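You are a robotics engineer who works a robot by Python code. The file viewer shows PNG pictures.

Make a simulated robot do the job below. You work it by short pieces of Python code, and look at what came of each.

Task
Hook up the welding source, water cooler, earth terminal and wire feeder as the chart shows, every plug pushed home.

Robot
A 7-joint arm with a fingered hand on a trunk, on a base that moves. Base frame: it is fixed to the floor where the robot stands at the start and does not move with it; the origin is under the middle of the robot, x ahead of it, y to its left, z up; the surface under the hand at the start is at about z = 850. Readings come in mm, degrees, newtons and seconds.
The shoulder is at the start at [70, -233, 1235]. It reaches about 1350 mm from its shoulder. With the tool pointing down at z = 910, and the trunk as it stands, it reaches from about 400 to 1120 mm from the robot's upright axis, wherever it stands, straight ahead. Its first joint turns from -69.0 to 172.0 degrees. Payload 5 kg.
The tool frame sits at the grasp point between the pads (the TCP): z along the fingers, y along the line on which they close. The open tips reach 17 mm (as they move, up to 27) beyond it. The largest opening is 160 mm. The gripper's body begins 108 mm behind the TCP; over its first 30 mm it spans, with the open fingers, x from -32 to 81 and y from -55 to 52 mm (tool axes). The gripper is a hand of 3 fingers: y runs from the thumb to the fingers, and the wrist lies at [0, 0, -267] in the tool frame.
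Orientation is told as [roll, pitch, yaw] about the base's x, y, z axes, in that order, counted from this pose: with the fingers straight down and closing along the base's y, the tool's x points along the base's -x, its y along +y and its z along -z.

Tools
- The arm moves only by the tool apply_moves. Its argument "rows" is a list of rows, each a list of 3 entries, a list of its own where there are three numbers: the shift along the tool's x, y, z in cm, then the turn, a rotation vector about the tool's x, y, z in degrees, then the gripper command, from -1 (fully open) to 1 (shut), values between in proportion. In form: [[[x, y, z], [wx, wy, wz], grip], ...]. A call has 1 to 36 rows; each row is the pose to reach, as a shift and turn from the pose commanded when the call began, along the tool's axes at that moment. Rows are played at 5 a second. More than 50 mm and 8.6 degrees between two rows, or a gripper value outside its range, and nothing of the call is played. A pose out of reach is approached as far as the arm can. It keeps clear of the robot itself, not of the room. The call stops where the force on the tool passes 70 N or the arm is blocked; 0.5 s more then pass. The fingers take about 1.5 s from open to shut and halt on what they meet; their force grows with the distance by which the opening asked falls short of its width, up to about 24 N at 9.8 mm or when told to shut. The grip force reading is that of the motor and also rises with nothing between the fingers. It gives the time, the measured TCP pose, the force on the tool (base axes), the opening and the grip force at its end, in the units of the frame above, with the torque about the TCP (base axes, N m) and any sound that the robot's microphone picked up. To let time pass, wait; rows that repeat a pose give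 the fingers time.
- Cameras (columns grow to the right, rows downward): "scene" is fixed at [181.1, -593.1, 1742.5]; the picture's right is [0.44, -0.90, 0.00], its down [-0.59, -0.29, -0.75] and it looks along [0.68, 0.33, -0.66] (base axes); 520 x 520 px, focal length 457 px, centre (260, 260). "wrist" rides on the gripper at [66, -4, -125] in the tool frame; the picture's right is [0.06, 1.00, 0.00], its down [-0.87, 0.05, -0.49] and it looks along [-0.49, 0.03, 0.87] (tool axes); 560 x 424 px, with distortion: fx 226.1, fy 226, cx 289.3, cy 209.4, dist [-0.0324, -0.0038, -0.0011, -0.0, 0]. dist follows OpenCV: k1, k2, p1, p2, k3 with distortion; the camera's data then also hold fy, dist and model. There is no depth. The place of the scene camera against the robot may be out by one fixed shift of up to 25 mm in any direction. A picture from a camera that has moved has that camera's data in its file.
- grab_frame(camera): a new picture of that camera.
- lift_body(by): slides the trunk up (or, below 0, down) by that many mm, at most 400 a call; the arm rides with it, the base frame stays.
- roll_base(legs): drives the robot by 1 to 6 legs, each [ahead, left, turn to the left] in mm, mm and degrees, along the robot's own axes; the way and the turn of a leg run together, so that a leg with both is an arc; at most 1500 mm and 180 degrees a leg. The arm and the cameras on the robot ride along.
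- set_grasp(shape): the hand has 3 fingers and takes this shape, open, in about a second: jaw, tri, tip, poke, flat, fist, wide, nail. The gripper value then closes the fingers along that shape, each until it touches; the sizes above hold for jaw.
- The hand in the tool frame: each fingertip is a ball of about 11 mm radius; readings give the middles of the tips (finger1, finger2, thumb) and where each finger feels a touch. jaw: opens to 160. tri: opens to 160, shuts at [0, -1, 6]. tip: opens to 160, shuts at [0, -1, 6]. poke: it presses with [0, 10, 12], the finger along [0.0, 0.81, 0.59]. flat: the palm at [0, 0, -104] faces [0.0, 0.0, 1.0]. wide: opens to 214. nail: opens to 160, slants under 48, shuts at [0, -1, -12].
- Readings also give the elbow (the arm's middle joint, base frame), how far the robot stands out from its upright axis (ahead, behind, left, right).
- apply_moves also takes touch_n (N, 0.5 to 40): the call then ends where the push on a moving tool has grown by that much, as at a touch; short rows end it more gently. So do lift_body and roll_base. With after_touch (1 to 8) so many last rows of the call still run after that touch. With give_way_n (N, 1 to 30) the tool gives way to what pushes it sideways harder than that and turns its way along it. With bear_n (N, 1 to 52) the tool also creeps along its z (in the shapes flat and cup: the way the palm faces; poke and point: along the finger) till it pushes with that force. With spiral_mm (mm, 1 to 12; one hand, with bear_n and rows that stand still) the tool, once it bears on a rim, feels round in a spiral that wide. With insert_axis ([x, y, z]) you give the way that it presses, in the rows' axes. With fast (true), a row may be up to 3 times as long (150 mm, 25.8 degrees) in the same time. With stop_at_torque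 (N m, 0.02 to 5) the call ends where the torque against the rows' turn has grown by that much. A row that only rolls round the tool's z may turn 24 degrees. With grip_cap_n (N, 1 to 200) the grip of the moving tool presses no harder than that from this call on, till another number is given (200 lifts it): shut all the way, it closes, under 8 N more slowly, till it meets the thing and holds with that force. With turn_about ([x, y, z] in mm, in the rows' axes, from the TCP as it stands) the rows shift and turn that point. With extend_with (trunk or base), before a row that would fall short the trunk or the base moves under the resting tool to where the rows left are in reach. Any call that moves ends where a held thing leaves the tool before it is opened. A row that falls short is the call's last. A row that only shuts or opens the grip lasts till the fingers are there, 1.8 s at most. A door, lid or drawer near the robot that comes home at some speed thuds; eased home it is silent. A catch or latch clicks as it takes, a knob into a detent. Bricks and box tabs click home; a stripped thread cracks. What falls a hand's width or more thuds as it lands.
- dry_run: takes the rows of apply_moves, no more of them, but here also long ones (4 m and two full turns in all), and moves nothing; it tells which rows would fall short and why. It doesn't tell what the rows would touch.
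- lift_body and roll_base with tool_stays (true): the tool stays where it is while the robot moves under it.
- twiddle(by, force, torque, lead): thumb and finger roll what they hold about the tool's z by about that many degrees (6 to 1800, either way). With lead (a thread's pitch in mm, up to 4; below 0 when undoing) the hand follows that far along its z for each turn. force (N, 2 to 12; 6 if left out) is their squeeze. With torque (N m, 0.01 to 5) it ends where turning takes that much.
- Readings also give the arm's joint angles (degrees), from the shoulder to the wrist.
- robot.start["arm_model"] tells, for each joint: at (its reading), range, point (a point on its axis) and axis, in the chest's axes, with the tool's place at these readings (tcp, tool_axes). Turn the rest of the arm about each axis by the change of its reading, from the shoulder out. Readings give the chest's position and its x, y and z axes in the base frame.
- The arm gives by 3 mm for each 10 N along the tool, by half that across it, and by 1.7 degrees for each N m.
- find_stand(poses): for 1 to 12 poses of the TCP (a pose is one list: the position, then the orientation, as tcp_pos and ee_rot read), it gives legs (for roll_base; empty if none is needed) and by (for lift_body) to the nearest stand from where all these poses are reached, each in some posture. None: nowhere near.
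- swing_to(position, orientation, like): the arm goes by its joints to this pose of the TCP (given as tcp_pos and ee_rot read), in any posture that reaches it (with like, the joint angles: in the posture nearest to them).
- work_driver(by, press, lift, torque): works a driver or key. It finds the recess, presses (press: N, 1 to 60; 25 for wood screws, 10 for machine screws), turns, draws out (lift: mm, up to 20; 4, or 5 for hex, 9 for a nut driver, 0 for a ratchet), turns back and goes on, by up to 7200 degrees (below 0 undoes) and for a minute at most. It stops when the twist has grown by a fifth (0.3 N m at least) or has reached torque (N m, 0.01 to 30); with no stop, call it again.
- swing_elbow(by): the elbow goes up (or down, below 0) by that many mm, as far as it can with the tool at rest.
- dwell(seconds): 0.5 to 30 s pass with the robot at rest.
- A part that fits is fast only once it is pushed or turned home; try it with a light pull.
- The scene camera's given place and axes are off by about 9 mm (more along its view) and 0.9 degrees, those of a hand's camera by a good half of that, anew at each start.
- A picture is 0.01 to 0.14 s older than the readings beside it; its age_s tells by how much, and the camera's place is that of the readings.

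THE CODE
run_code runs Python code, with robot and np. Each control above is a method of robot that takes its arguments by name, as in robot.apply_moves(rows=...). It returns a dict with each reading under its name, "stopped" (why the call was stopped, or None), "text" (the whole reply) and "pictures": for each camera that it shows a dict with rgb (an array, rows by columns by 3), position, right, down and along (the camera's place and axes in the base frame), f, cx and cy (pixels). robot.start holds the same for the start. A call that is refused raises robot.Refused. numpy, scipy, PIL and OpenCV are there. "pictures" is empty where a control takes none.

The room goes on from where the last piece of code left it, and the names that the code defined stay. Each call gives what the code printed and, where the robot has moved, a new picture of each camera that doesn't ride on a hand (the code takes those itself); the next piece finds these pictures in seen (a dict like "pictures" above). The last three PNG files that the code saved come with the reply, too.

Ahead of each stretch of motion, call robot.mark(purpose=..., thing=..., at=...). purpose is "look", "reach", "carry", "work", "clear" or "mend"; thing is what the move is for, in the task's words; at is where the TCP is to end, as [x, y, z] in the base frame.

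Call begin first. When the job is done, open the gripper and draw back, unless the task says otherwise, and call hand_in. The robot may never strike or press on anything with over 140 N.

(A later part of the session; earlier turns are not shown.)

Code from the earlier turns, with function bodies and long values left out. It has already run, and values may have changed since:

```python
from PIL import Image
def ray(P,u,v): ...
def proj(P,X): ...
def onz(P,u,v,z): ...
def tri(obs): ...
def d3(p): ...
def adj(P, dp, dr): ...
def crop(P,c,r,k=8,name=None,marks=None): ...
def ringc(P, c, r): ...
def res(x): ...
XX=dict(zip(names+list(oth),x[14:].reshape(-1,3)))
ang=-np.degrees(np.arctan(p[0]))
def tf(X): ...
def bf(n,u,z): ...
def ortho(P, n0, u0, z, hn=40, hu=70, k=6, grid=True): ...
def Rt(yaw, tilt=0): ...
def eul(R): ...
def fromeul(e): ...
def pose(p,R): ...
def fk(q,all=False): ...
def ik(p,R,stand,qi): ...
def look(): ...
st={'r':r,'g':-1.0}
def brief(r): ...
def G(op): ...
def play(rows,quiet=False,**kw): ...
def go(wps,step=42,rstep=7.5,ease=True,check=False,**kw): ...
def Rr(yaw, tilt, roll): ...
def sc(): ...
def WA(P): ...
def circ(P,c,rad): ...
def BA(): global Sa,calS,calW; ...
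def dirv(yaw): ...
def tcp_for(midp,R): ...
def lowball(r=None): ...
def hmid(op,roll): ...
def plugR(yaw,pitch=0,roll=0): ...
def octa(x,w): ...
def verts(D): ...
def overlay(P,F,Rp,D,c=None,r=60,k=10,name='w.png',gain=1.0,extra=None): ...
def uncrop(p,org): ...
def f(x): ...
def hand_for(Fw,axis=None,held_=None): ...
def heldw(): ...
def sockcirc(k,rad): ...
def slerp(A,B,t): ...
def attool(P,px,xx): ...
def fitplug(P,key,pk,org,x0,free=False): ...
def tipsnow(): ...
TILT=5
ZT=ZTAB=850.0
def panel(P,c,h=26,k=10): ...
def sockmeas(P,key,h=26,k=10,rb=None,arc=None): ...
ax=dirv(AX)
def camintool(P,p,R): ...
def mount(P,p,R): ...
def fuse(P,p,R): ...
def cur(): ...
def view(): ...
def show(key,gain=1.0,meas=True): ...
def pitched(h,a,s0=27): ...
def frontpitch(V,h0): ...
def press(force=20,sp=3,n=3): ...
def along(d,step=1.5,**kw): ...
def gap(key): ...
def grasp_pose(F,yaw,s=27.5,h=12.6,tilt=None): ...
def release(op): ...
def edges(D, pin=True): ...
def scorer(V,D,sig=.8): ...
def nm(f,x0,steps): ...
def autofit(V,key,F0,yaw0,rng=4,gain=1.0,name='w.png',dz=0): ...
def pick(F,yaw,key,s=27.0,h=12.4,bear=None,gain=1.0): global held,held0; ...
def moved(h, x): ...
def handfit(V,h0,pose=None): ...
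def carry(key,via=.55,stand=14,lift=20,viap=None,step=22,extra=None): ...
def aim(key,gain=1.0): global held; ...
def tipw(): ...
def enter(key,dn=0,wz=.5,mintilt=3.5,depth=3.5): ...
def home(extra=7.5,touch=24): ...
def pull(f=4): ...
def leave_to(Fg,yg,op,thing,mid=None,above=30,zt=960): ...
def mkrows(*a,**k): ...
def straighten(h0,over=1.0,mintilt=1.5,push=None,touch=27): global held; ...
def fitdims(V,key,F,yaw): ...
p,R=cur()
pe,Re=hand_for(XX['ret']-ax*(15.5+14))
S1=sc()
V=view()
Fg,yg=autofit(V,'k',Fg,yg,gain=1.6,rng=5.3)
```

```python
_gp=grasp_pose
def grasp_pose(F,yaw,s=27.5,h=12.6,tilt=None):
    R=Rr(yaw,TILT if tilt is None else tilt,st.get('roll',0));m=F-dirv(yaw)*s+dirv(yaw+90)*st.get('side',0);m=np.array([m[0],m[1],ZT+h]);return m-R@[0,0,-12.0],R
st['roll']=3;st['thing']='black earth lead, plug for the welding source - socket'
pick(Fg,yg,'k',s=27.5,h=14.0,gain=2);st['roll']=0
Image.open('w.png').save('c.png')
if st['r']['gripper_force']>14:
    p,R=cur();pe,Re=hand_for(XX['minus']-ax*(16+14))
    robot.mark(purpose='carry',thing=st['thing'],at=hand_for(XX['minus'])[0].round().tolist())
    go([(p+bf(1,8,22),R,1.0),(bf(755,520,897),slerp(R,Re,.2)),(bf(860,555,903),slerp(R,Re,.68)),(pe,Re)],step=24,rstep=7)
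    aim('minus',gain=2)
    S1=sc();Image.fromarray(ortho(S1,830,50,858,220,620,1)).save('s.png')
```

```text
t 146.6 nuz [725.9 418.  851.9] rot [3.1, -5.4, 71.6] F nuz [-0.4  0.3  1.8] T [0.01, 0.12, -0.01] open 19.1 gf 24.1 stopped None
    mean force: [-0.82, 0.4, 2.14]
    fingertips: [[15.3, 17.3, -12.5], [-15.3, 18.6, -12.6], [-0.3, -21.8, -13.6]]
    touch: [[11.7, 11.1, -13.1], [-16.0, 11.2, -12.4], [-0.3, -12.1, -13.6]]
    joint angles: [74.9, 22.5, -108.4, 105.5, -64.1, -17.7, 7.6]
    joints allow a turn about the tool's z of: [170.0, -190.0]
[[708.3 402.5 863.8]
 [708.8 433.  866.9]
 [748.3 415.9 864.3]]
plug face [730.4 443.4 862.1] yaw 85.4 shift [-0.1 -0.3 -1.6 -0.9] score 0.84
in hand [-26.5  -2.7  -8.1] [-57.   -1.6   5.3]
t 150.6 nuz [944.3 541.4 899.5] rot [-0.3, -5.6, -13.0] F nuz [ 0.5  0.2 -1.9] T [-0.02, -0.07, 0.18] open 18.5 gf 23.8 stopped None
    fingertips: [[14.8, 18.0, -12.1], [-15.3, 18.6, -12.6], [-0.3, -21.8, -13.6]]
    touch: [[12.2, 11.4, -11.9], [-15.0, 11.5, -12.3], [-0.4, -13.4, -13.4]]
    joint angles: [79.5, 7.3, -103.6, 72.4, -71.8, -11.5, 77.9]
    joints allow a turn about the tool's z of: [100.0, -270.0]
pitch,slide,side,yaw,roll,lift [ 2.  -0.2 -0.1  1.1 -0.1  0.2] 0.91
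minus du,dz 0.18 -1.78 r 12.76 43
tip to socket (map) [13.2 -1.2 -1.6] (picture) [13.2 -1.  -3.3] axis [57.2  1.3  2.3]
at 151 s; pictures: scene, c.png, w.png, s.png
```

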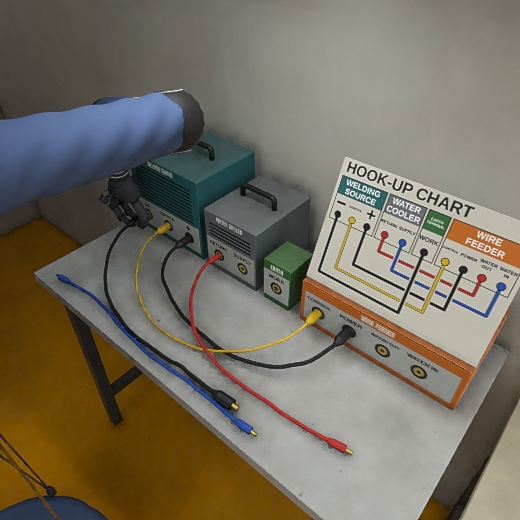

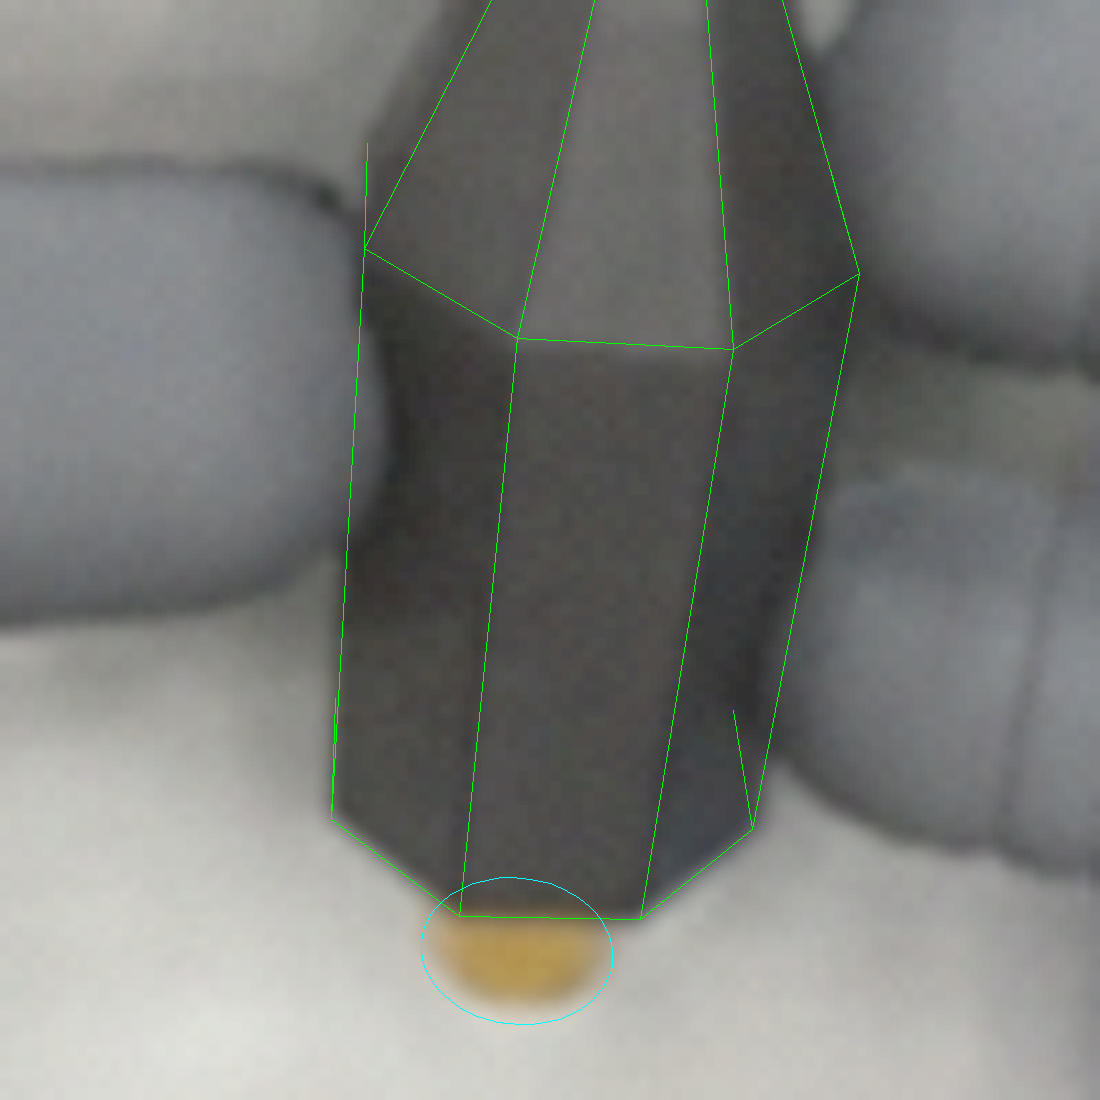

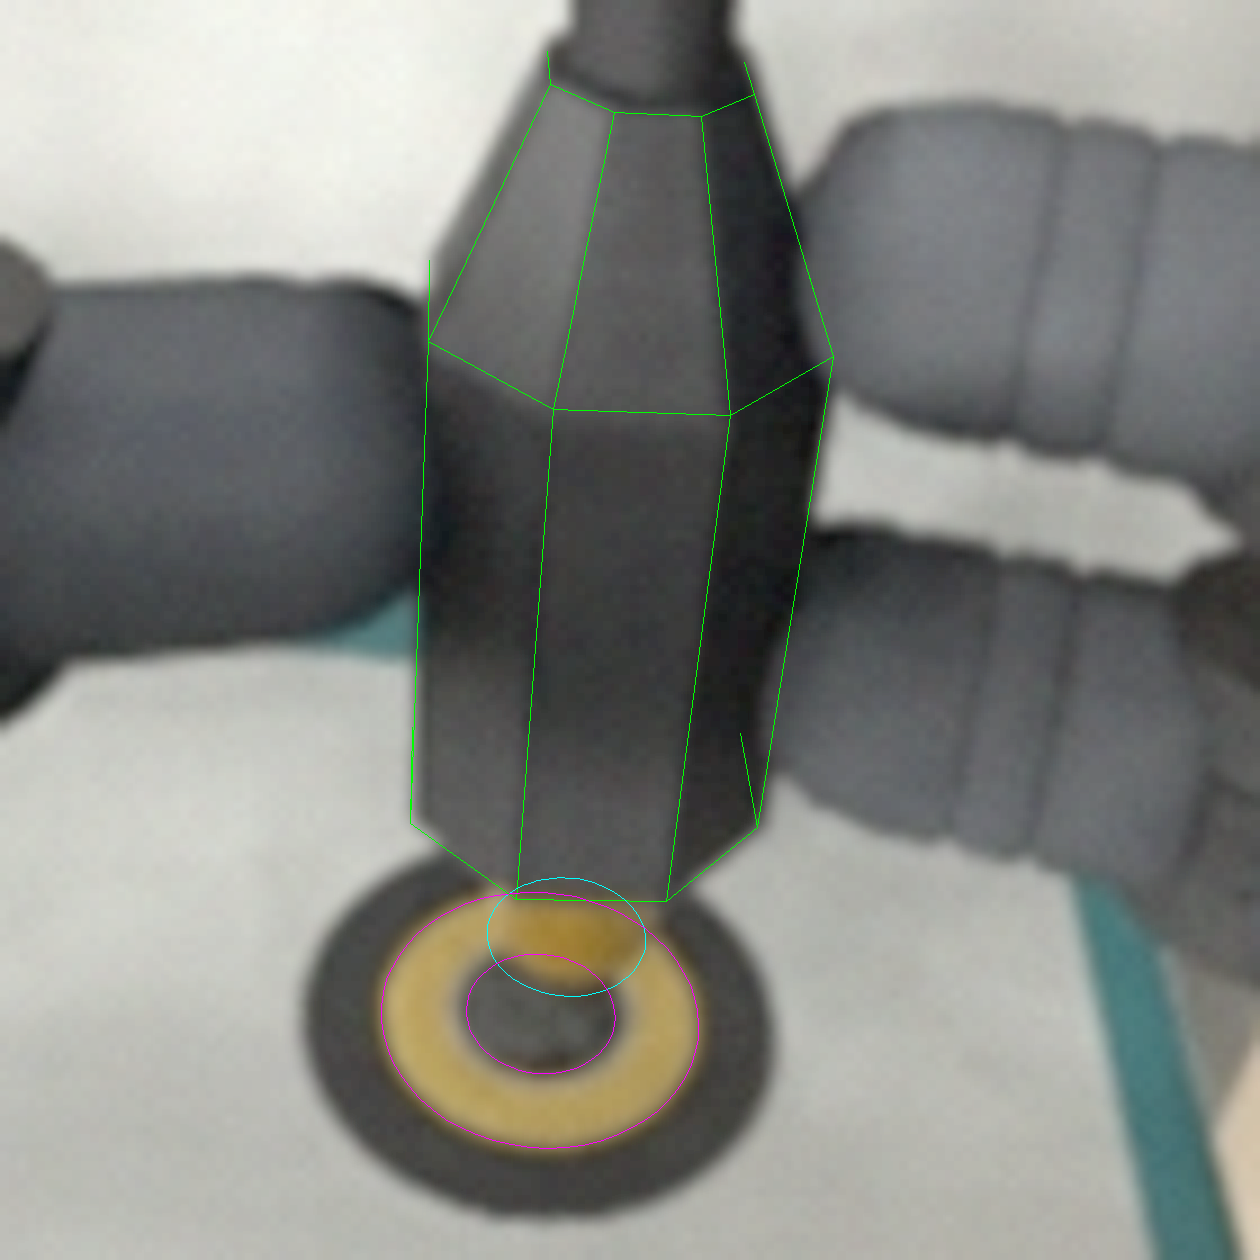

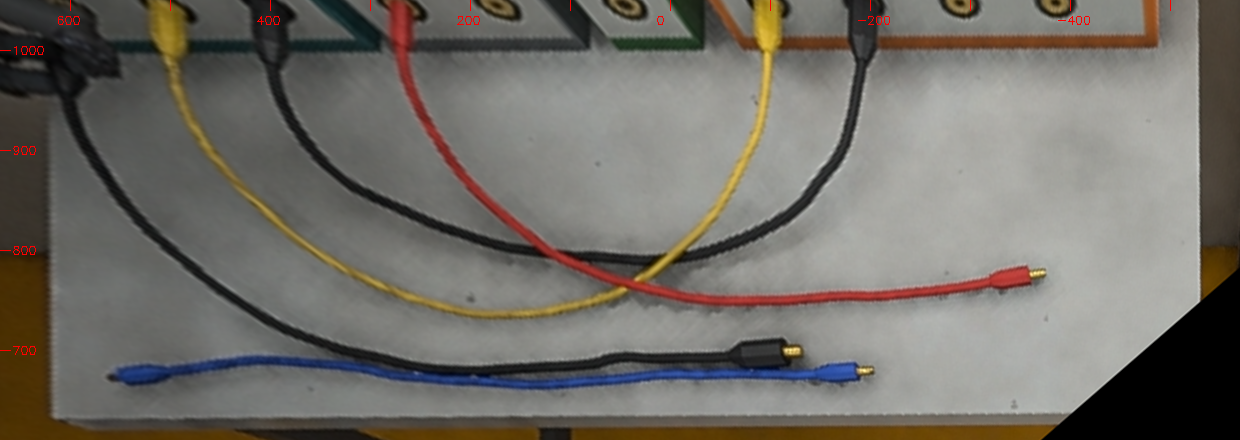

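```python
if enter('minus',dn=-1,wz=.2,mintilt=3.8):print('snapped',home(extra=7.5,touch=30))
```

```text
t 152.0 nuz [957.5 540.9 899.7] rot [-0.2, -3.8, -14.5] F nuz [-0.5 -0.7 -0.9] T [-0.03, -0.09, 0.17] open 18.2 gf 24.3 stopped None
    fingertips: [[14.8, 18.0, -12.1], [-15.3, 18.6, -12.6], [-0.3, -21.8, -13.6]]
    touch: [[11.9, 11.1, -12.0], [-15.4, 12.4, -13.0], [-0.2, -12.9, -13.0]]
    joint angles: [79.2, 6.8, -102.9, 68.7, -72.2, -9.0, 76.3]
    joints allow a turn about the tool's z of: [100.0, -270.0]
tip depth [ 1.3 -0.3  0.4]
t 154.0 nuz [972.5 542.5 900.2] rot [-0.2, -3.8, -14.5] F nuz [-24.7  -5.6   1. ] T [-0.06, -0.4, 0.04] open 18.5 gf 24.1 stopped None
    fingertips: [[14.8, 18.0, -12.1], [-15.3, 18.6, -12.6], [0.5, -23.1, -14.3]]
    touch: [[12.2, 10.8, -12.1], [-14.7, 11.1, -13.1], [0.0, -14.2, -13.5]]
    joint angles: [79.1, 6.0, -103.0, 65.7, -71.8, -8.1, 74.1]
    joints allow a turn about the tool's z of: [100.0, -270.0]
    heard: snap
face gap -0.24742221274387788
snapped True
at 154 s; pictures: scene, w.png
```

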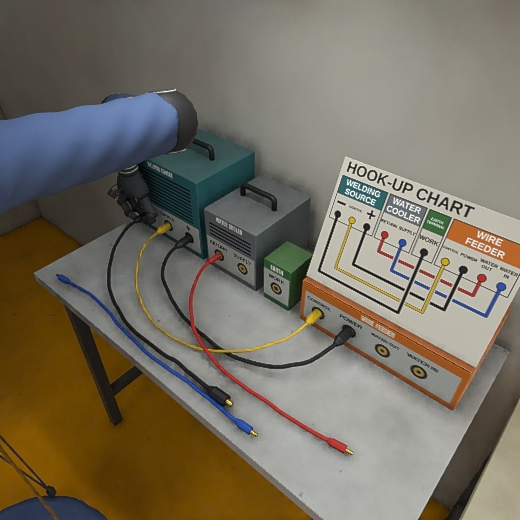

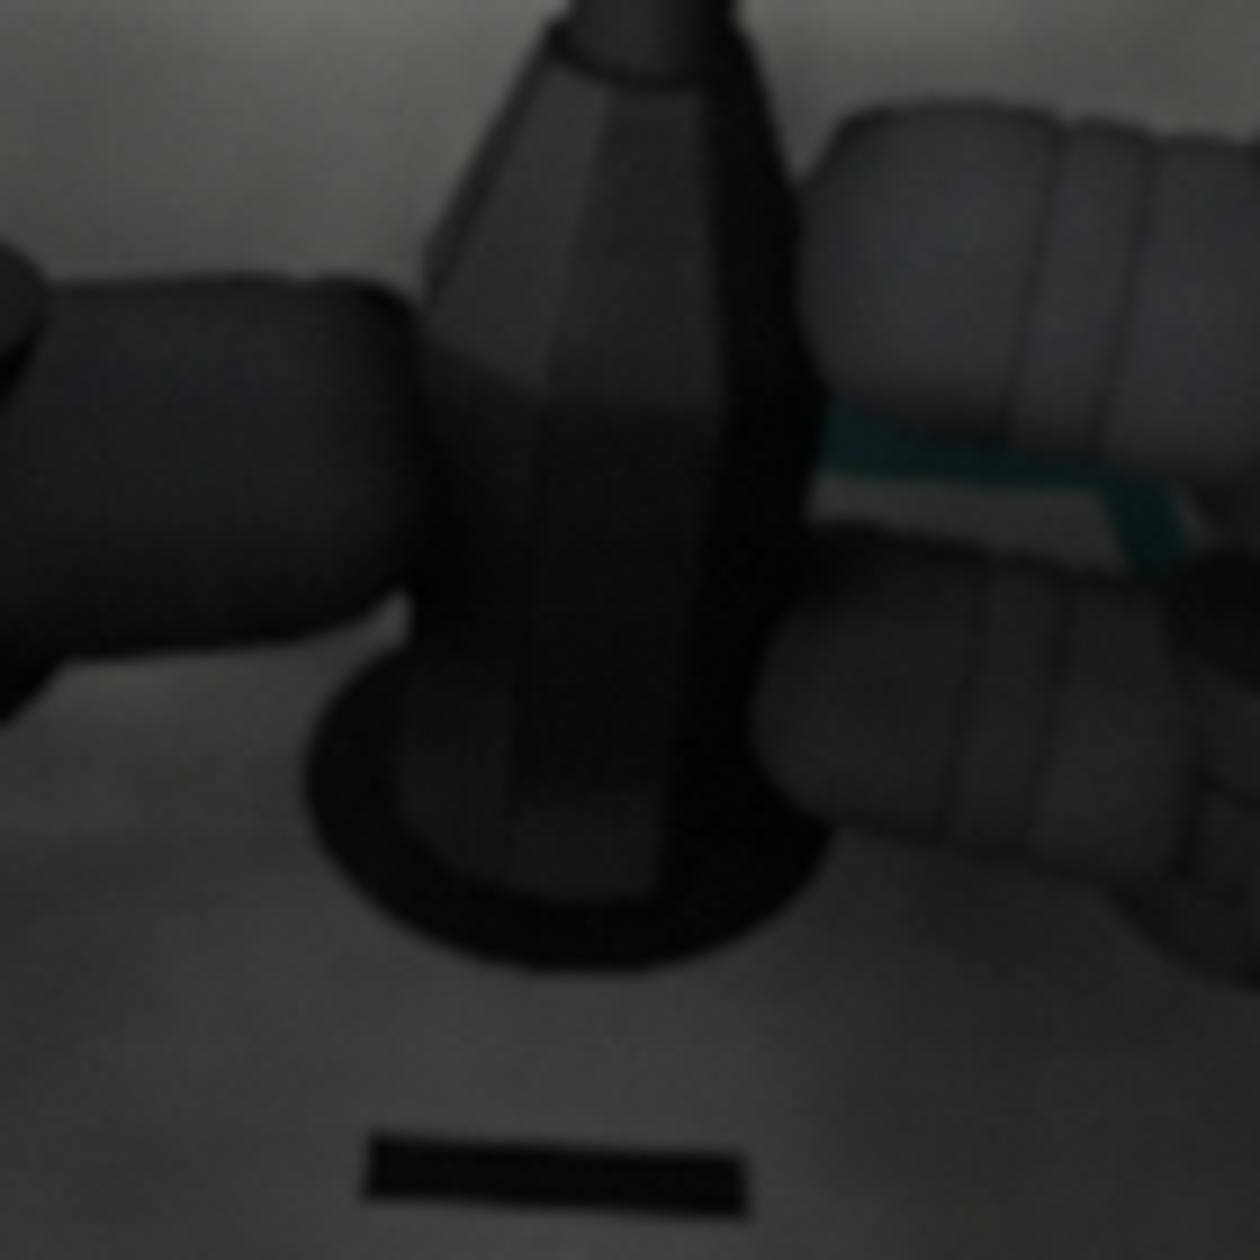

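```python
pull(4.5)
S1=sc();Image.fromarray(np.hstack([ortho(S1,770,-345,858.5,50,70),ortho(S1,690,-120,860,50,70)])).save('s.png')
Fg=bf(772,-357,858.3);yg=ang-85.5
leave_to(Fg,yg,30,'red water hose, right plug',zt=968)
V=view();Fg,yg=autofit(V,'r',Fg,yg,gain=1.0,rng=5.3)
```

```text
t 155.0 nuz [971.1 541.3 899.4] rot [-0.1, -3.8, -14.6] F nuz [ 3.8  0.3 -0.6] T [-0.03, -0.06, 0.15] open 17.8 gf 24.2 stopped None
    fingertips: [[14.8, 18.0, -12.1], [-15.3, 18.6, -12.6], [0.2, -21.9, -14.5]]
    touch: [[12.0, 10.0, -11.2], [-15.1, 11.0, -13.6], [0.2, -13.4, -13.5]]
    joint angles: [79.2, 6.4, -102.7, 66.6, -72.1, -8.6, 74.7]
    joints allow a turn about the tool's z of: [100.0, -270.0]
t 163.0 nuz [ 768.1 -328.   878.2] rot [-0.1, -5.2, -100.7] F nuz [0.3 0.3 0.2] T [0.02, -0.01, 0.02] open 28.8 gf 0.0 stopped None
    fingertips: [[14.7, 23.7, -11.8], [-14.0, 25.2, -11.2], [0.0, -27.7, -13.5]]
    joint angles: [82.4, 88.1, -117.7, 106.8, -58.4, -14.8, 116.5]
    joints allow a turn about the tool's z of: [50.0, -280.0]
plug face [ 774.1 -354.1  858.4] yaw -81.0 shift [-2.6  0.7  4.5 -1.2] score 1.1
at 163 s; pictures: scene, c.png, s.png, w.png
```

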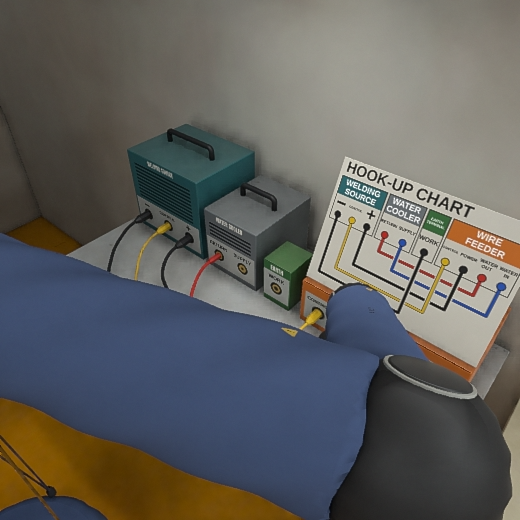

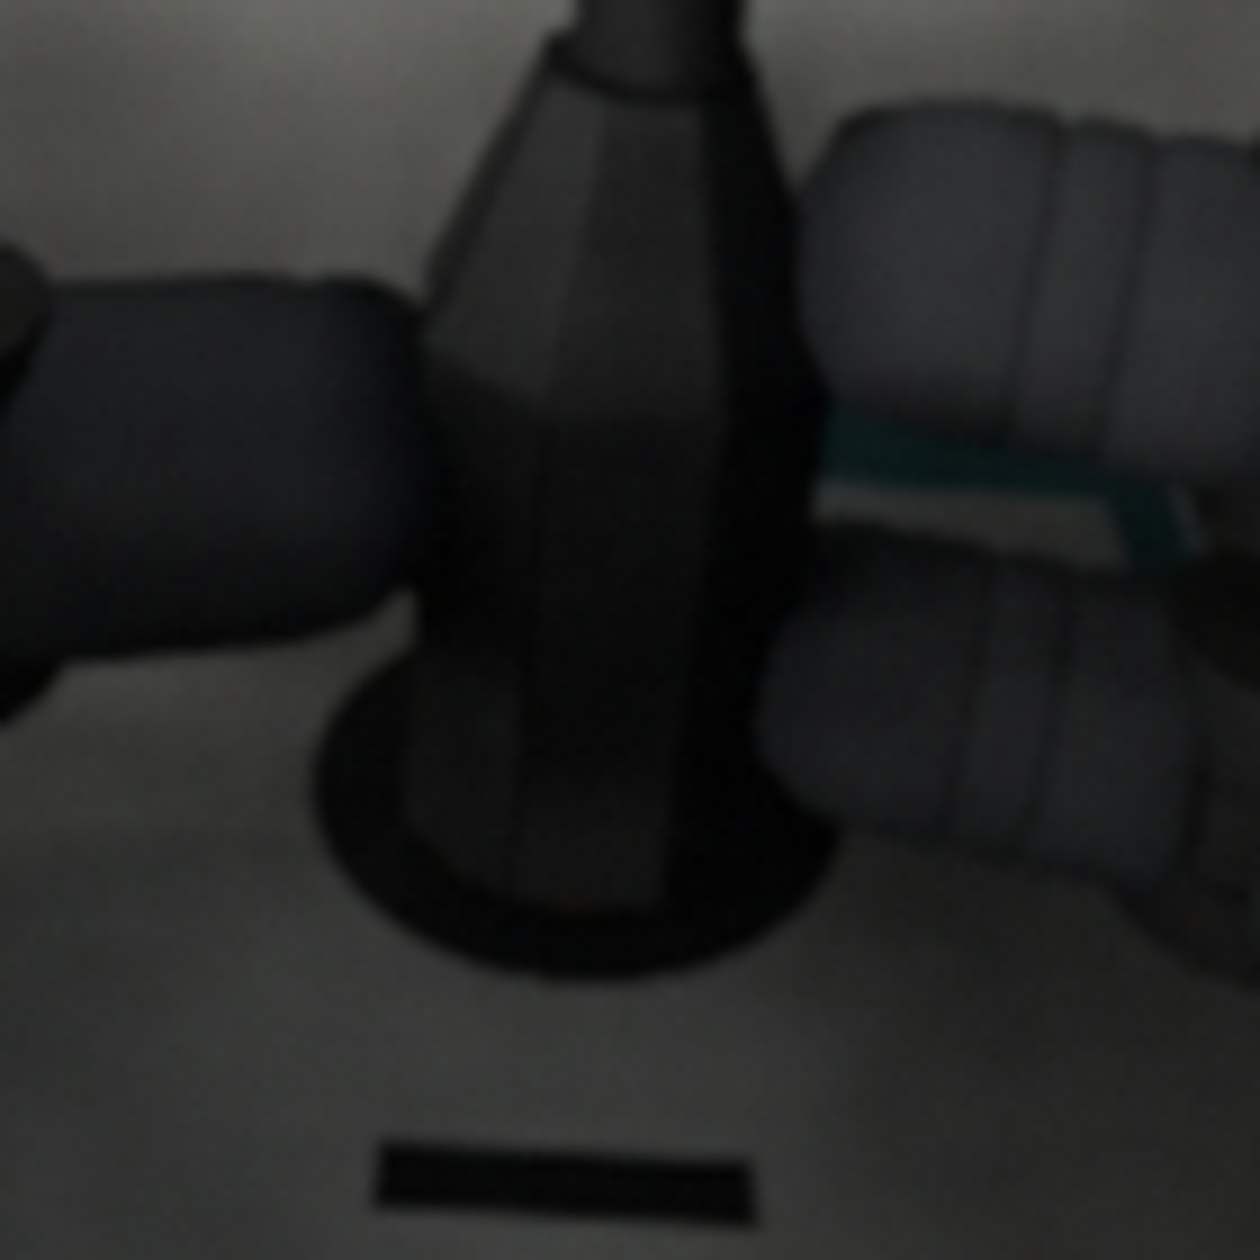

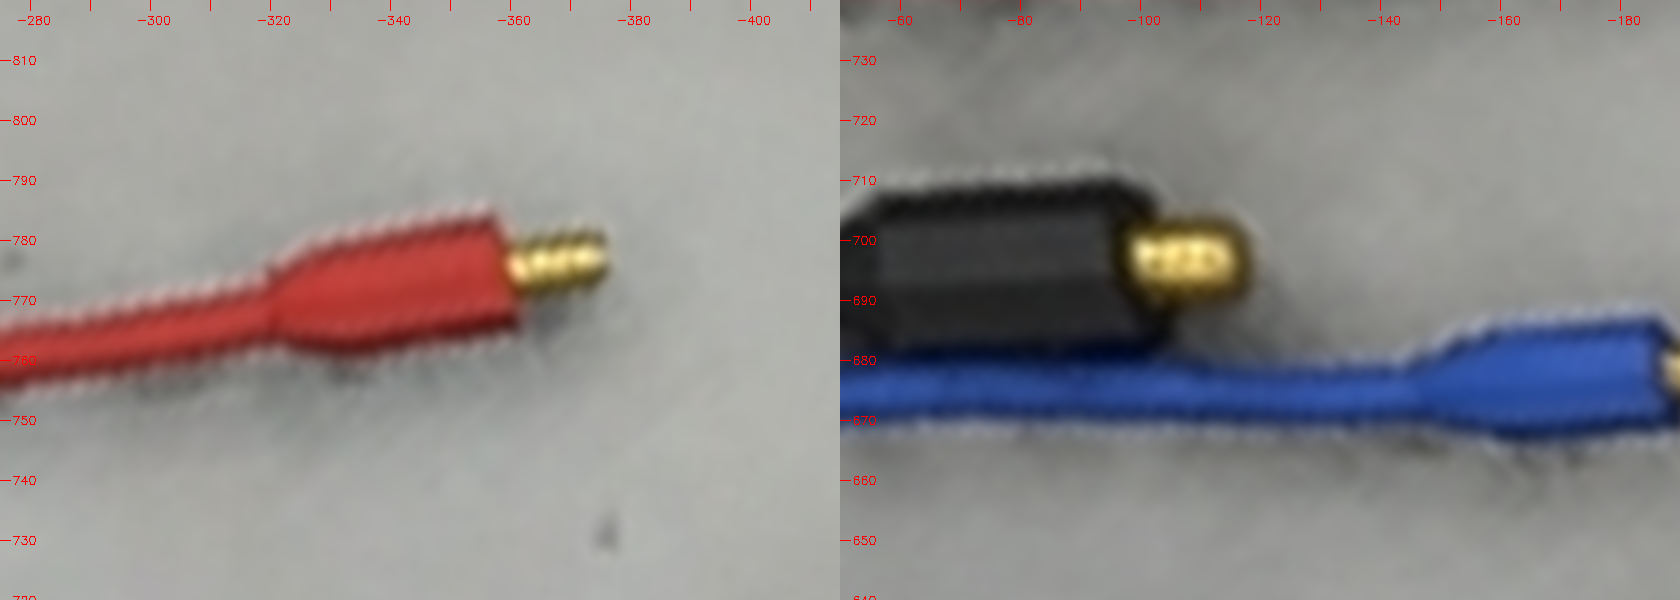

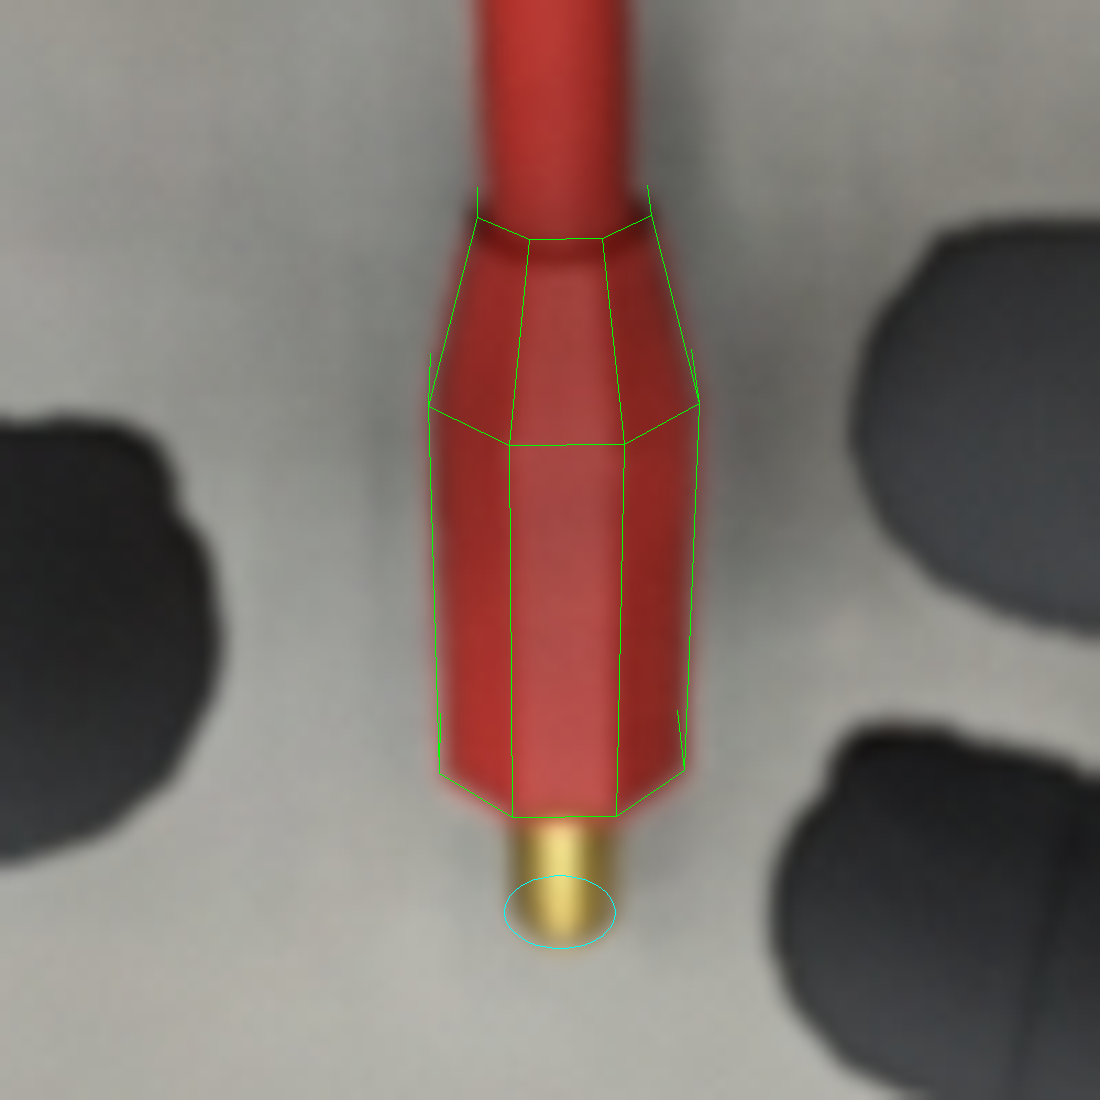

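```python
st['thing']='red water hose, plug for the wire feeder WATER OUT socket'
pick(Fg,yg,'r',s=26.3,h=11.6,bear=4,gain=1.2)
Image.open('w.png').save('c.png')
if st['r']['gripper_force']>14:
    carry('wout',viap=bf(865,-322,893),via=.55);aim('wout',gain=1.3)
```

```text
t 167.1 nuz [ 770.2 -329.8  848.5] rot [-0.1, -4.8, -96.1] F nuz [ 0.5 -0.2  2.3] T [0.06, -0.04, 0.02] open 10.1 gf 24.2 stopped None
    mean force: [0.56, 0.08, 2.75]
    fingertips: [[15.6, 13.1, -13.4], [-15.1, 14.9, -12.2], [-0.2, -18.0, -13.5]]
    touch: [[12.8, 7.1, -10.1], [-14.9, 7.9, -11.7], [0.2, -9.2, -13.0]]
    joint angles: [79.7, 86.4, -118.7, 104.4, -53.8, -14.4, 110.9]
    joints allow a turn about the tool's z of: [60.0, -280.0]
[[ 780.6 -311.3  860.5]
 [ 787.2 -341.3  861.9]
 [ 752.3 -331.6  862. ]]
plug face [ 771.7 -354.9  858.4] yaw -84.9 shift [ 0.5 -1.1 -3.9  2.1] score 1.03
in hand [-26.3  -2.8  -6.9] [-57.   -3.9   4.8]
t 170.6 nuz [ 949.5 -300.6  901.1] rot [0.3, -5.1, -10.7] F nuz [0.2 0.8 0. ] T [-0.03, -0.02, -0.04] open 9.4 gf 23.6 stopped None
    fingertips: [[15.6, 13.1, -13.4], [-15.2, 13.9, -11.7], [-0.2, -18.0, -13.5]]
    touch: [[12.5, 6.0, -12.3], [-15.7, 7.4, -12.3], [-1.1, -9.4, -12.2]]
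    joint angles: [84.9, 76.9, -115.0, 89.9, -55.2, -3.2, 23.0]
    joints allow a turn about the tool's z of: [150.0, -200.0]
pitch,slide,side,yaw,roll,lift [-1.7  0.3 -0.4 -0.5 -2.9  0. ] 0.97
wout du,dz -0.67 0.03 r 12.74 43
tip to socket (map) [12.8  1.6  1.7] (picture) [12.8  1.   1.8] axis [57.3 -0.2 -1.5]
at 171 s; pictures: scene, c.png, w.png
```

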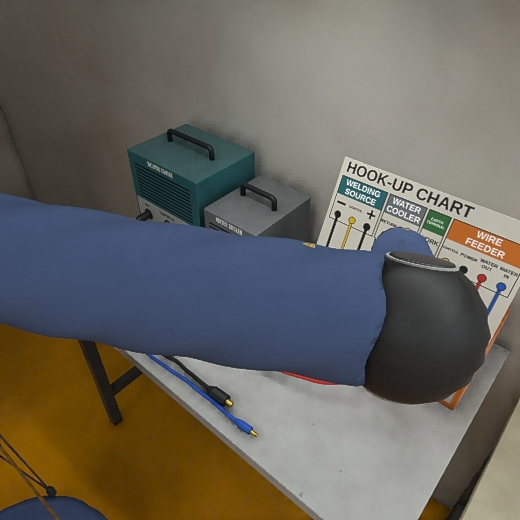

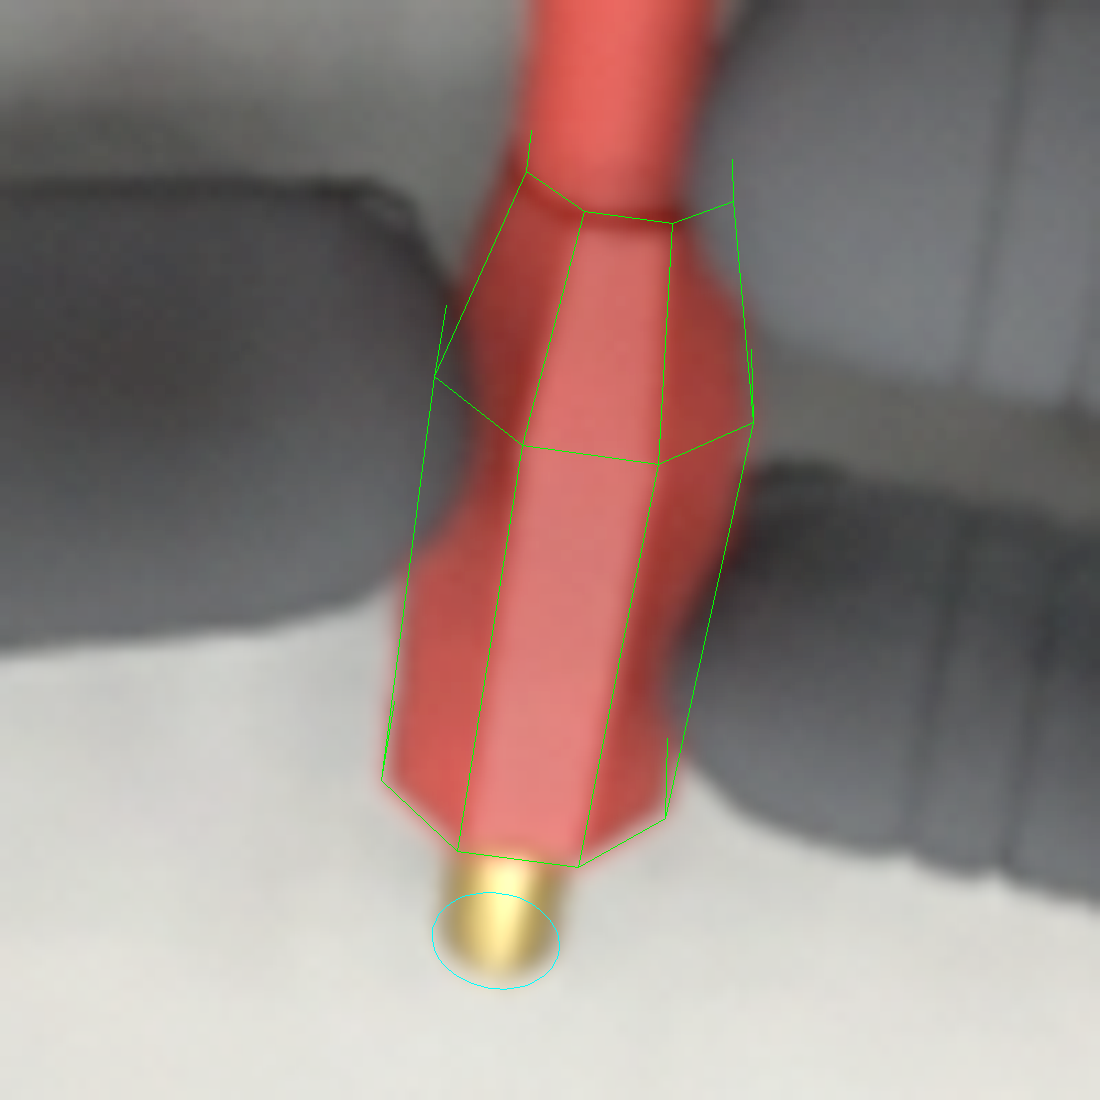

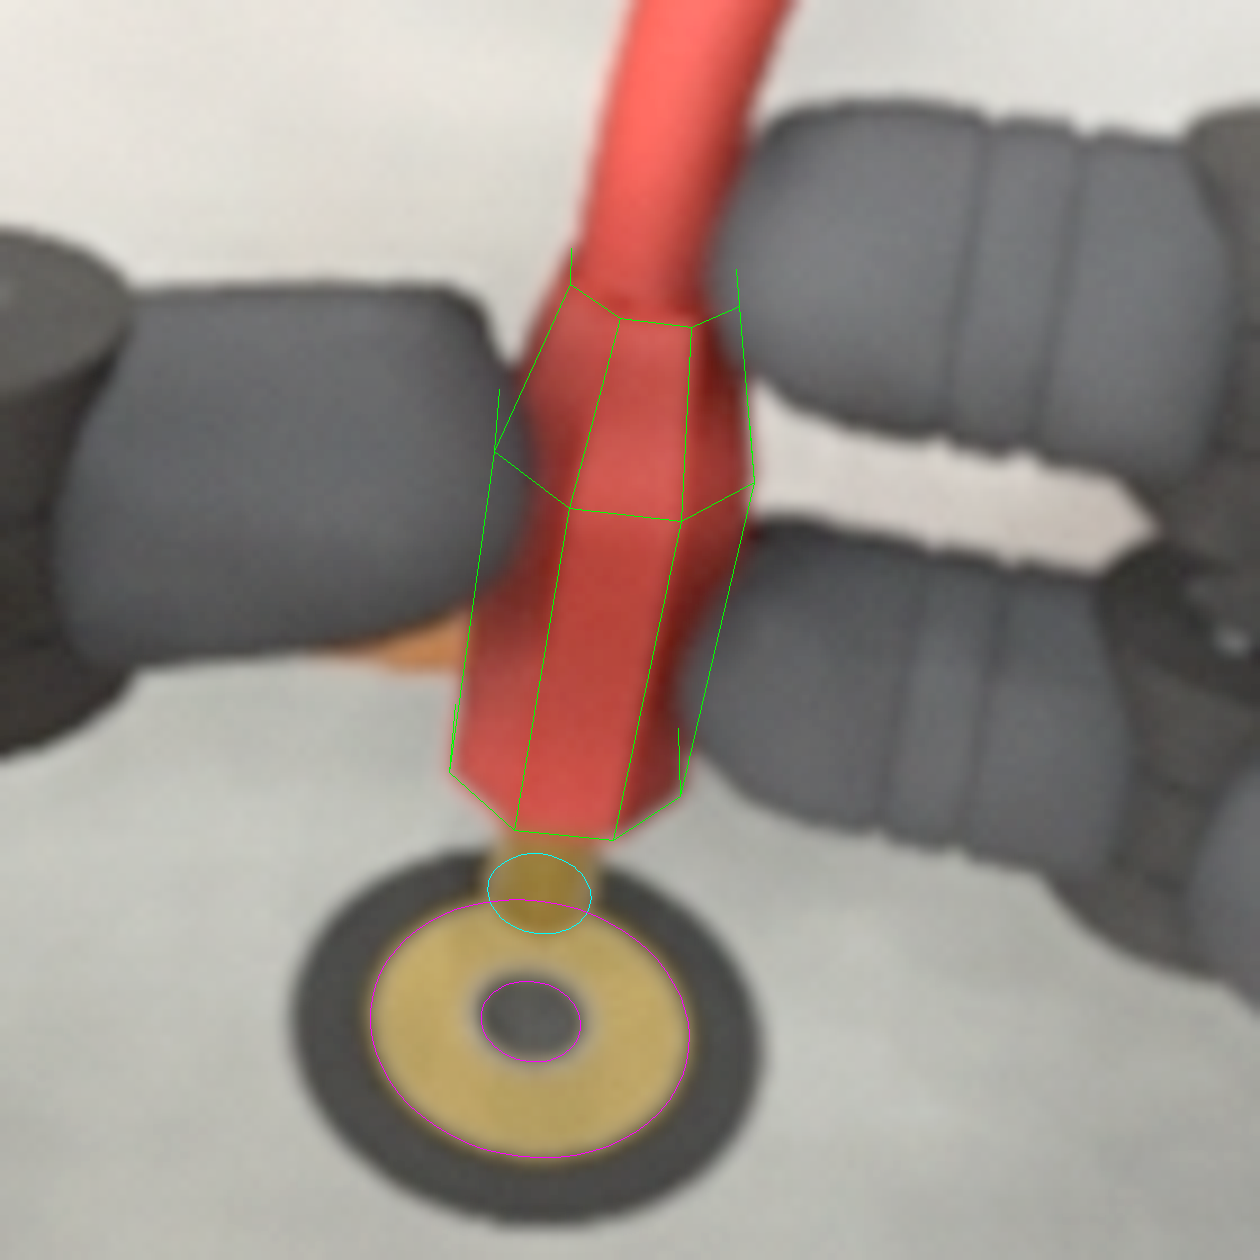

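```python
if enter('wout',dn=0,wz=.4,mintilt=4):
    ok=home(extra=8,touch=28);print('snapped',ok)
    if ok:pull(5.5)
```

```text
t 172.5 nuz [ 964.5 -298.9  902. ] rot [0.0, -6.2, -10.7] F nuz [-3.1  0.4 -2.3] T [0.0, 0.04, -0.02] open 9.0 gf 24.1 stopped None
    fingertips: [[15.6, 13.1, -13.4], [-14.4, 14.3, -10.5], [-0.2, -18.0, -13.5]]
    touch: [[12.2, 5.4, -12.1], [-14.5, 6.8, -11.3], [-1.2, -8.3, -13.3]]
    joint angles: [84.6, 76.1, -114.5, 88.8, -54.4, -3.6, 22.6]
    joints allow a turn about the tool's z of: [150.0, -200.0]
tip depth [2.7 0.5 0.2]
t 174.8 nuz [ 978.7 -299.5  901.2] rot [0.0, -6.2, -10.7] F nuz [-16.5   0.4  -0.2] T [-0.04, -0.18, -0.03] open 8.9 gf 23.9 stopped None
    fingertips: [[15.6, 13.1, -13.4], [-14.4, 14.3, -10.5], [-0.2, -18.0, -13.5]]
    touch: [[12.4, 6.4, -13.1], [-14.8, 6.8, -11.9], [-1.1, -8.9, -12.9]]
    joint angles: [84.1, 74.6, -114.0, 86.4, -54.5, -2.6, 22.1]
    joints allow a turn about the tool's z of: [150.0, -200.0]
    heard: snap
face gap -1.4384411285476801
snapped True
t 175.6 nuz [ 978.3 -299.2  901.9] rot [-0.1, -6.4, -10.6] F nuz [ 2.5 -2.7 -1.9] T [0.04, 0.07, -0.01] open 9.3 gf 24.0 stopped None
    fingertips: [[15.6, 13.1, -13.4], [-14.4, 14.3, -10.5], [-0.2, -18.0, -13.5]]
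    touch: [[12.2, 5.7, -11.7], [-15.2, 5.4, -10.9], [-1.0, -9.0, -13.1]]
    joint angles: [84.1, 75.1, -113.8, 87.0, -54.5, -3.0, 22.2]
    joints allow a turn about the tool's z of: [150.0, -200.0]
at 176 s; pictures: scene, w.png, c.png
```

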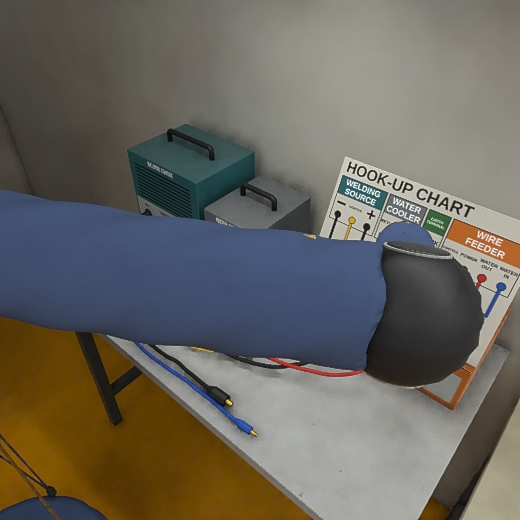

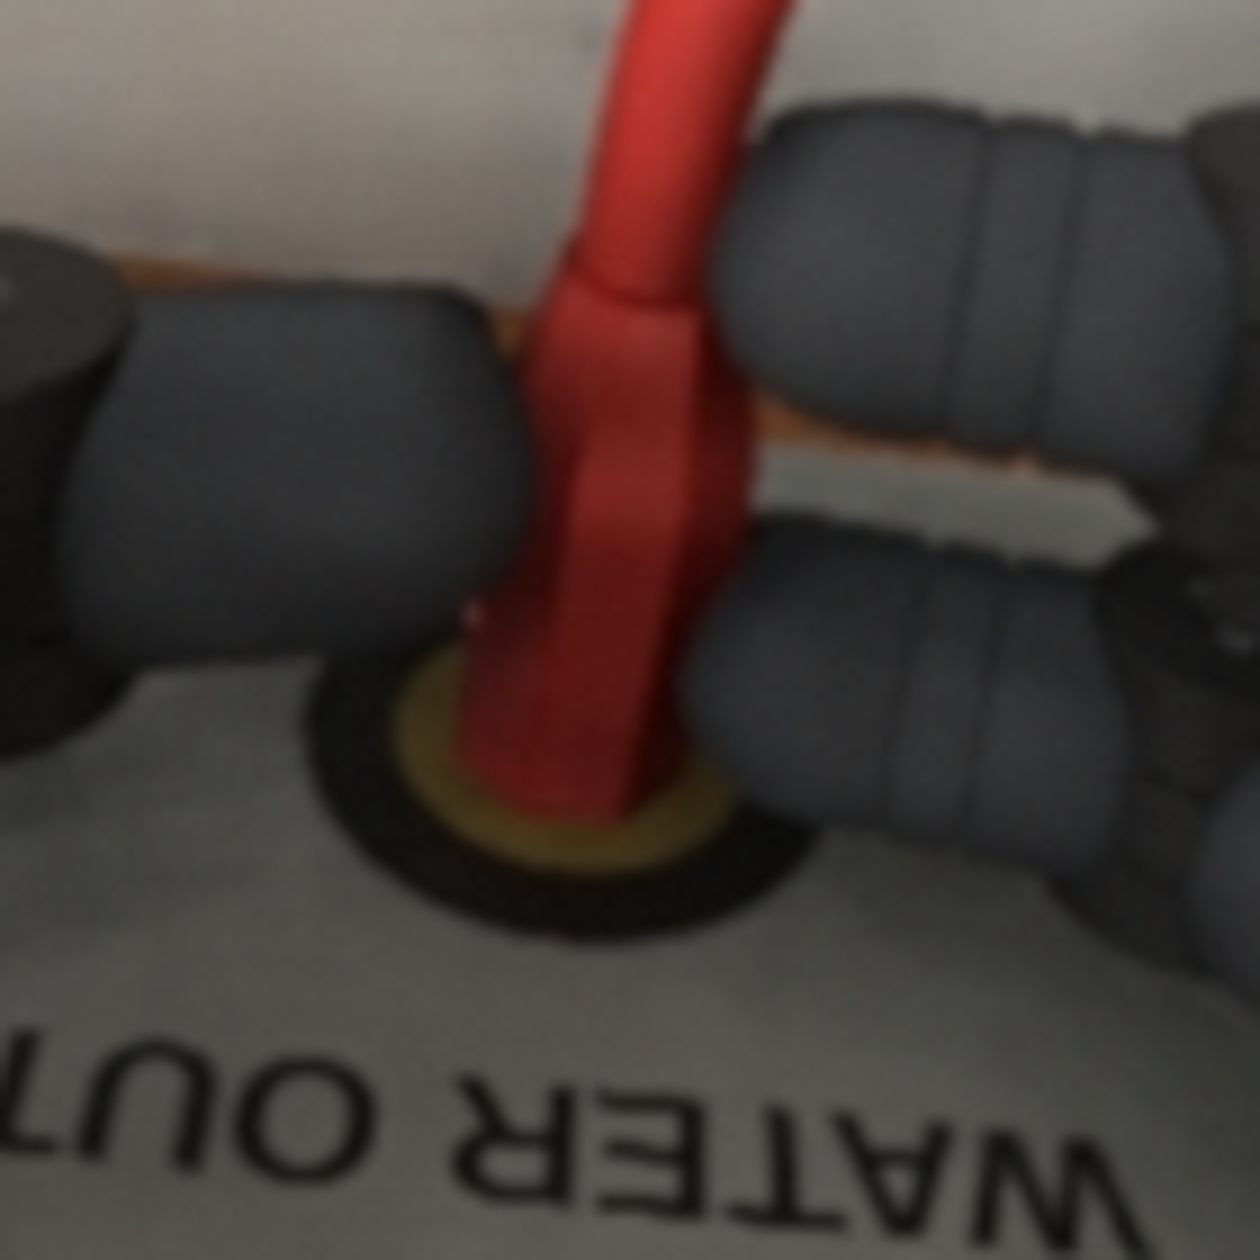

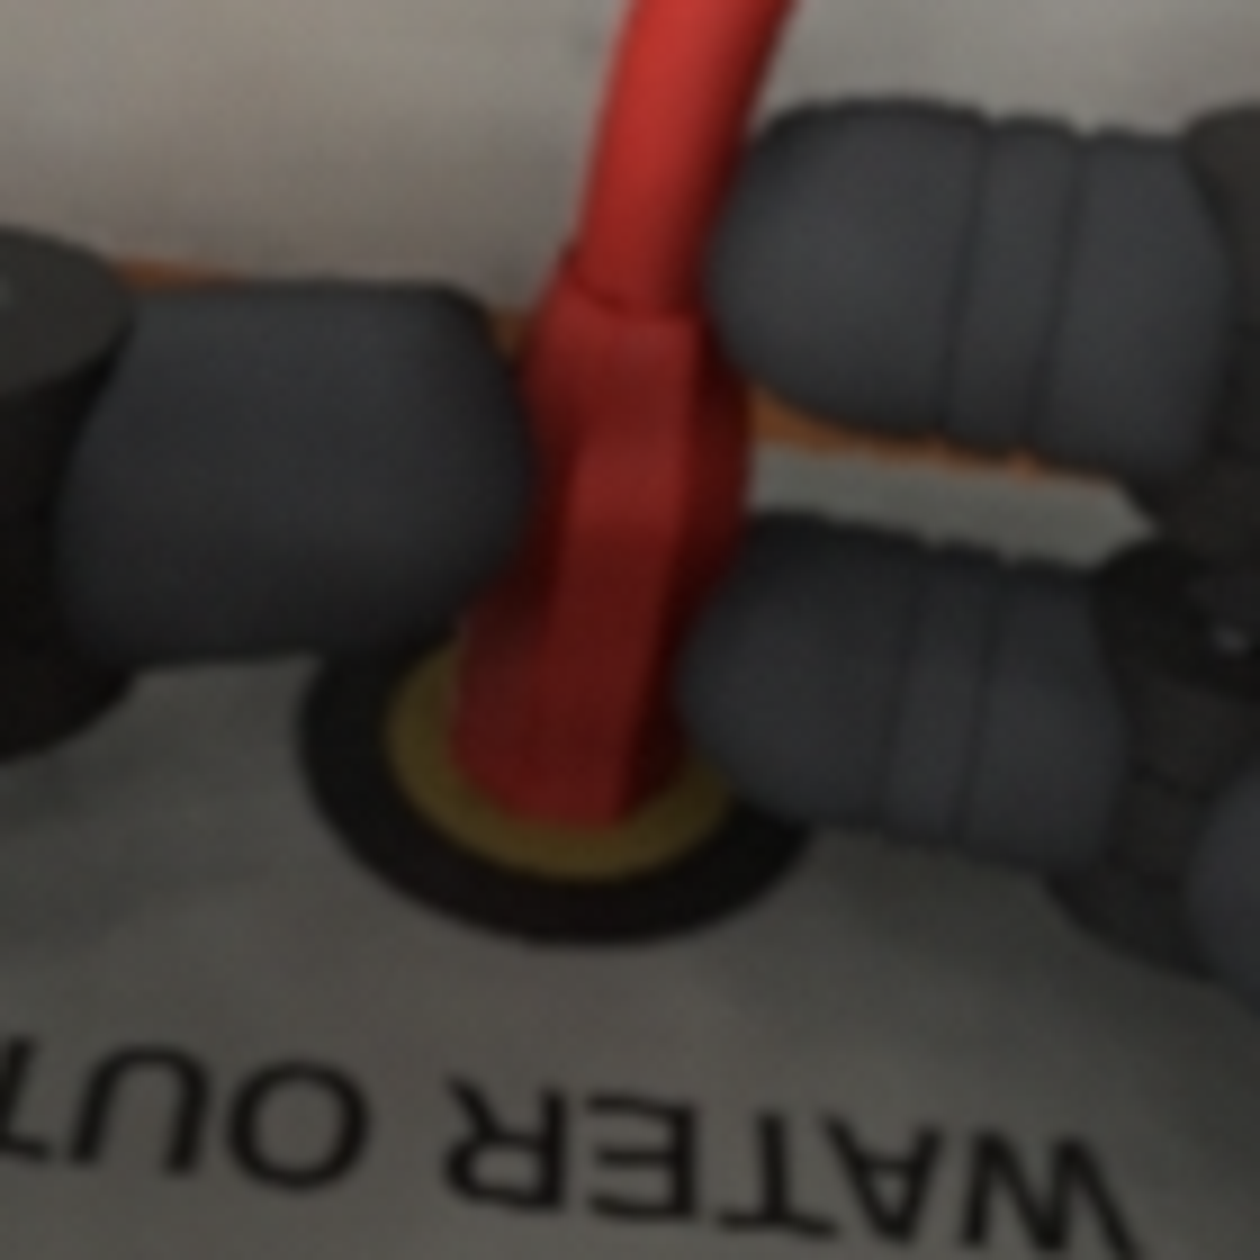

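```python
Fg=bf(694.5,-96,862);yg=ang-88
leave_to(Fg,yg,36,'black earth lead, right plug',mid=[(bf(880,-260,958),.3),(bf(730,-105,935),.9)],above=34)
V=view();Fg,yg=autofit(V,'k',Fg,yg,gain=1.3,rng=5.3)
Image.fromarray(V['rgb']).resize((1120,848)).save('c.png')
Image.fromarray(ortho(V,730,-70,855,110,110,5)).save('s.png')
```

```text
t 180.9 nuz [692.5 -70.2 881.3] rot [0.2, -5.3, -102.9] F nuz [-0.2 -0.5  0.3] T [0.0, 0.03, 0.01] open 35.8 gf 0.1 stopped None
    fingertips: [[15.1, 29.4, -11.7], [-15.2, 29.5, -11.2], [-0.6, -30.2, -13.6]]
    joint angles: [79.6, 70.0, -118.2, 126.8, -65.3, -27.4, 155.9]
    joints allow a turn about the tool's z of: [10.0, -330.0]
plug face [693.6 -97.6 862.7] yaw -87.5 shift [ 1.6 -1.1  0.5 10.1] score 1.04
at 181 s; pictures: scene, w.png, c.png, s.png
```

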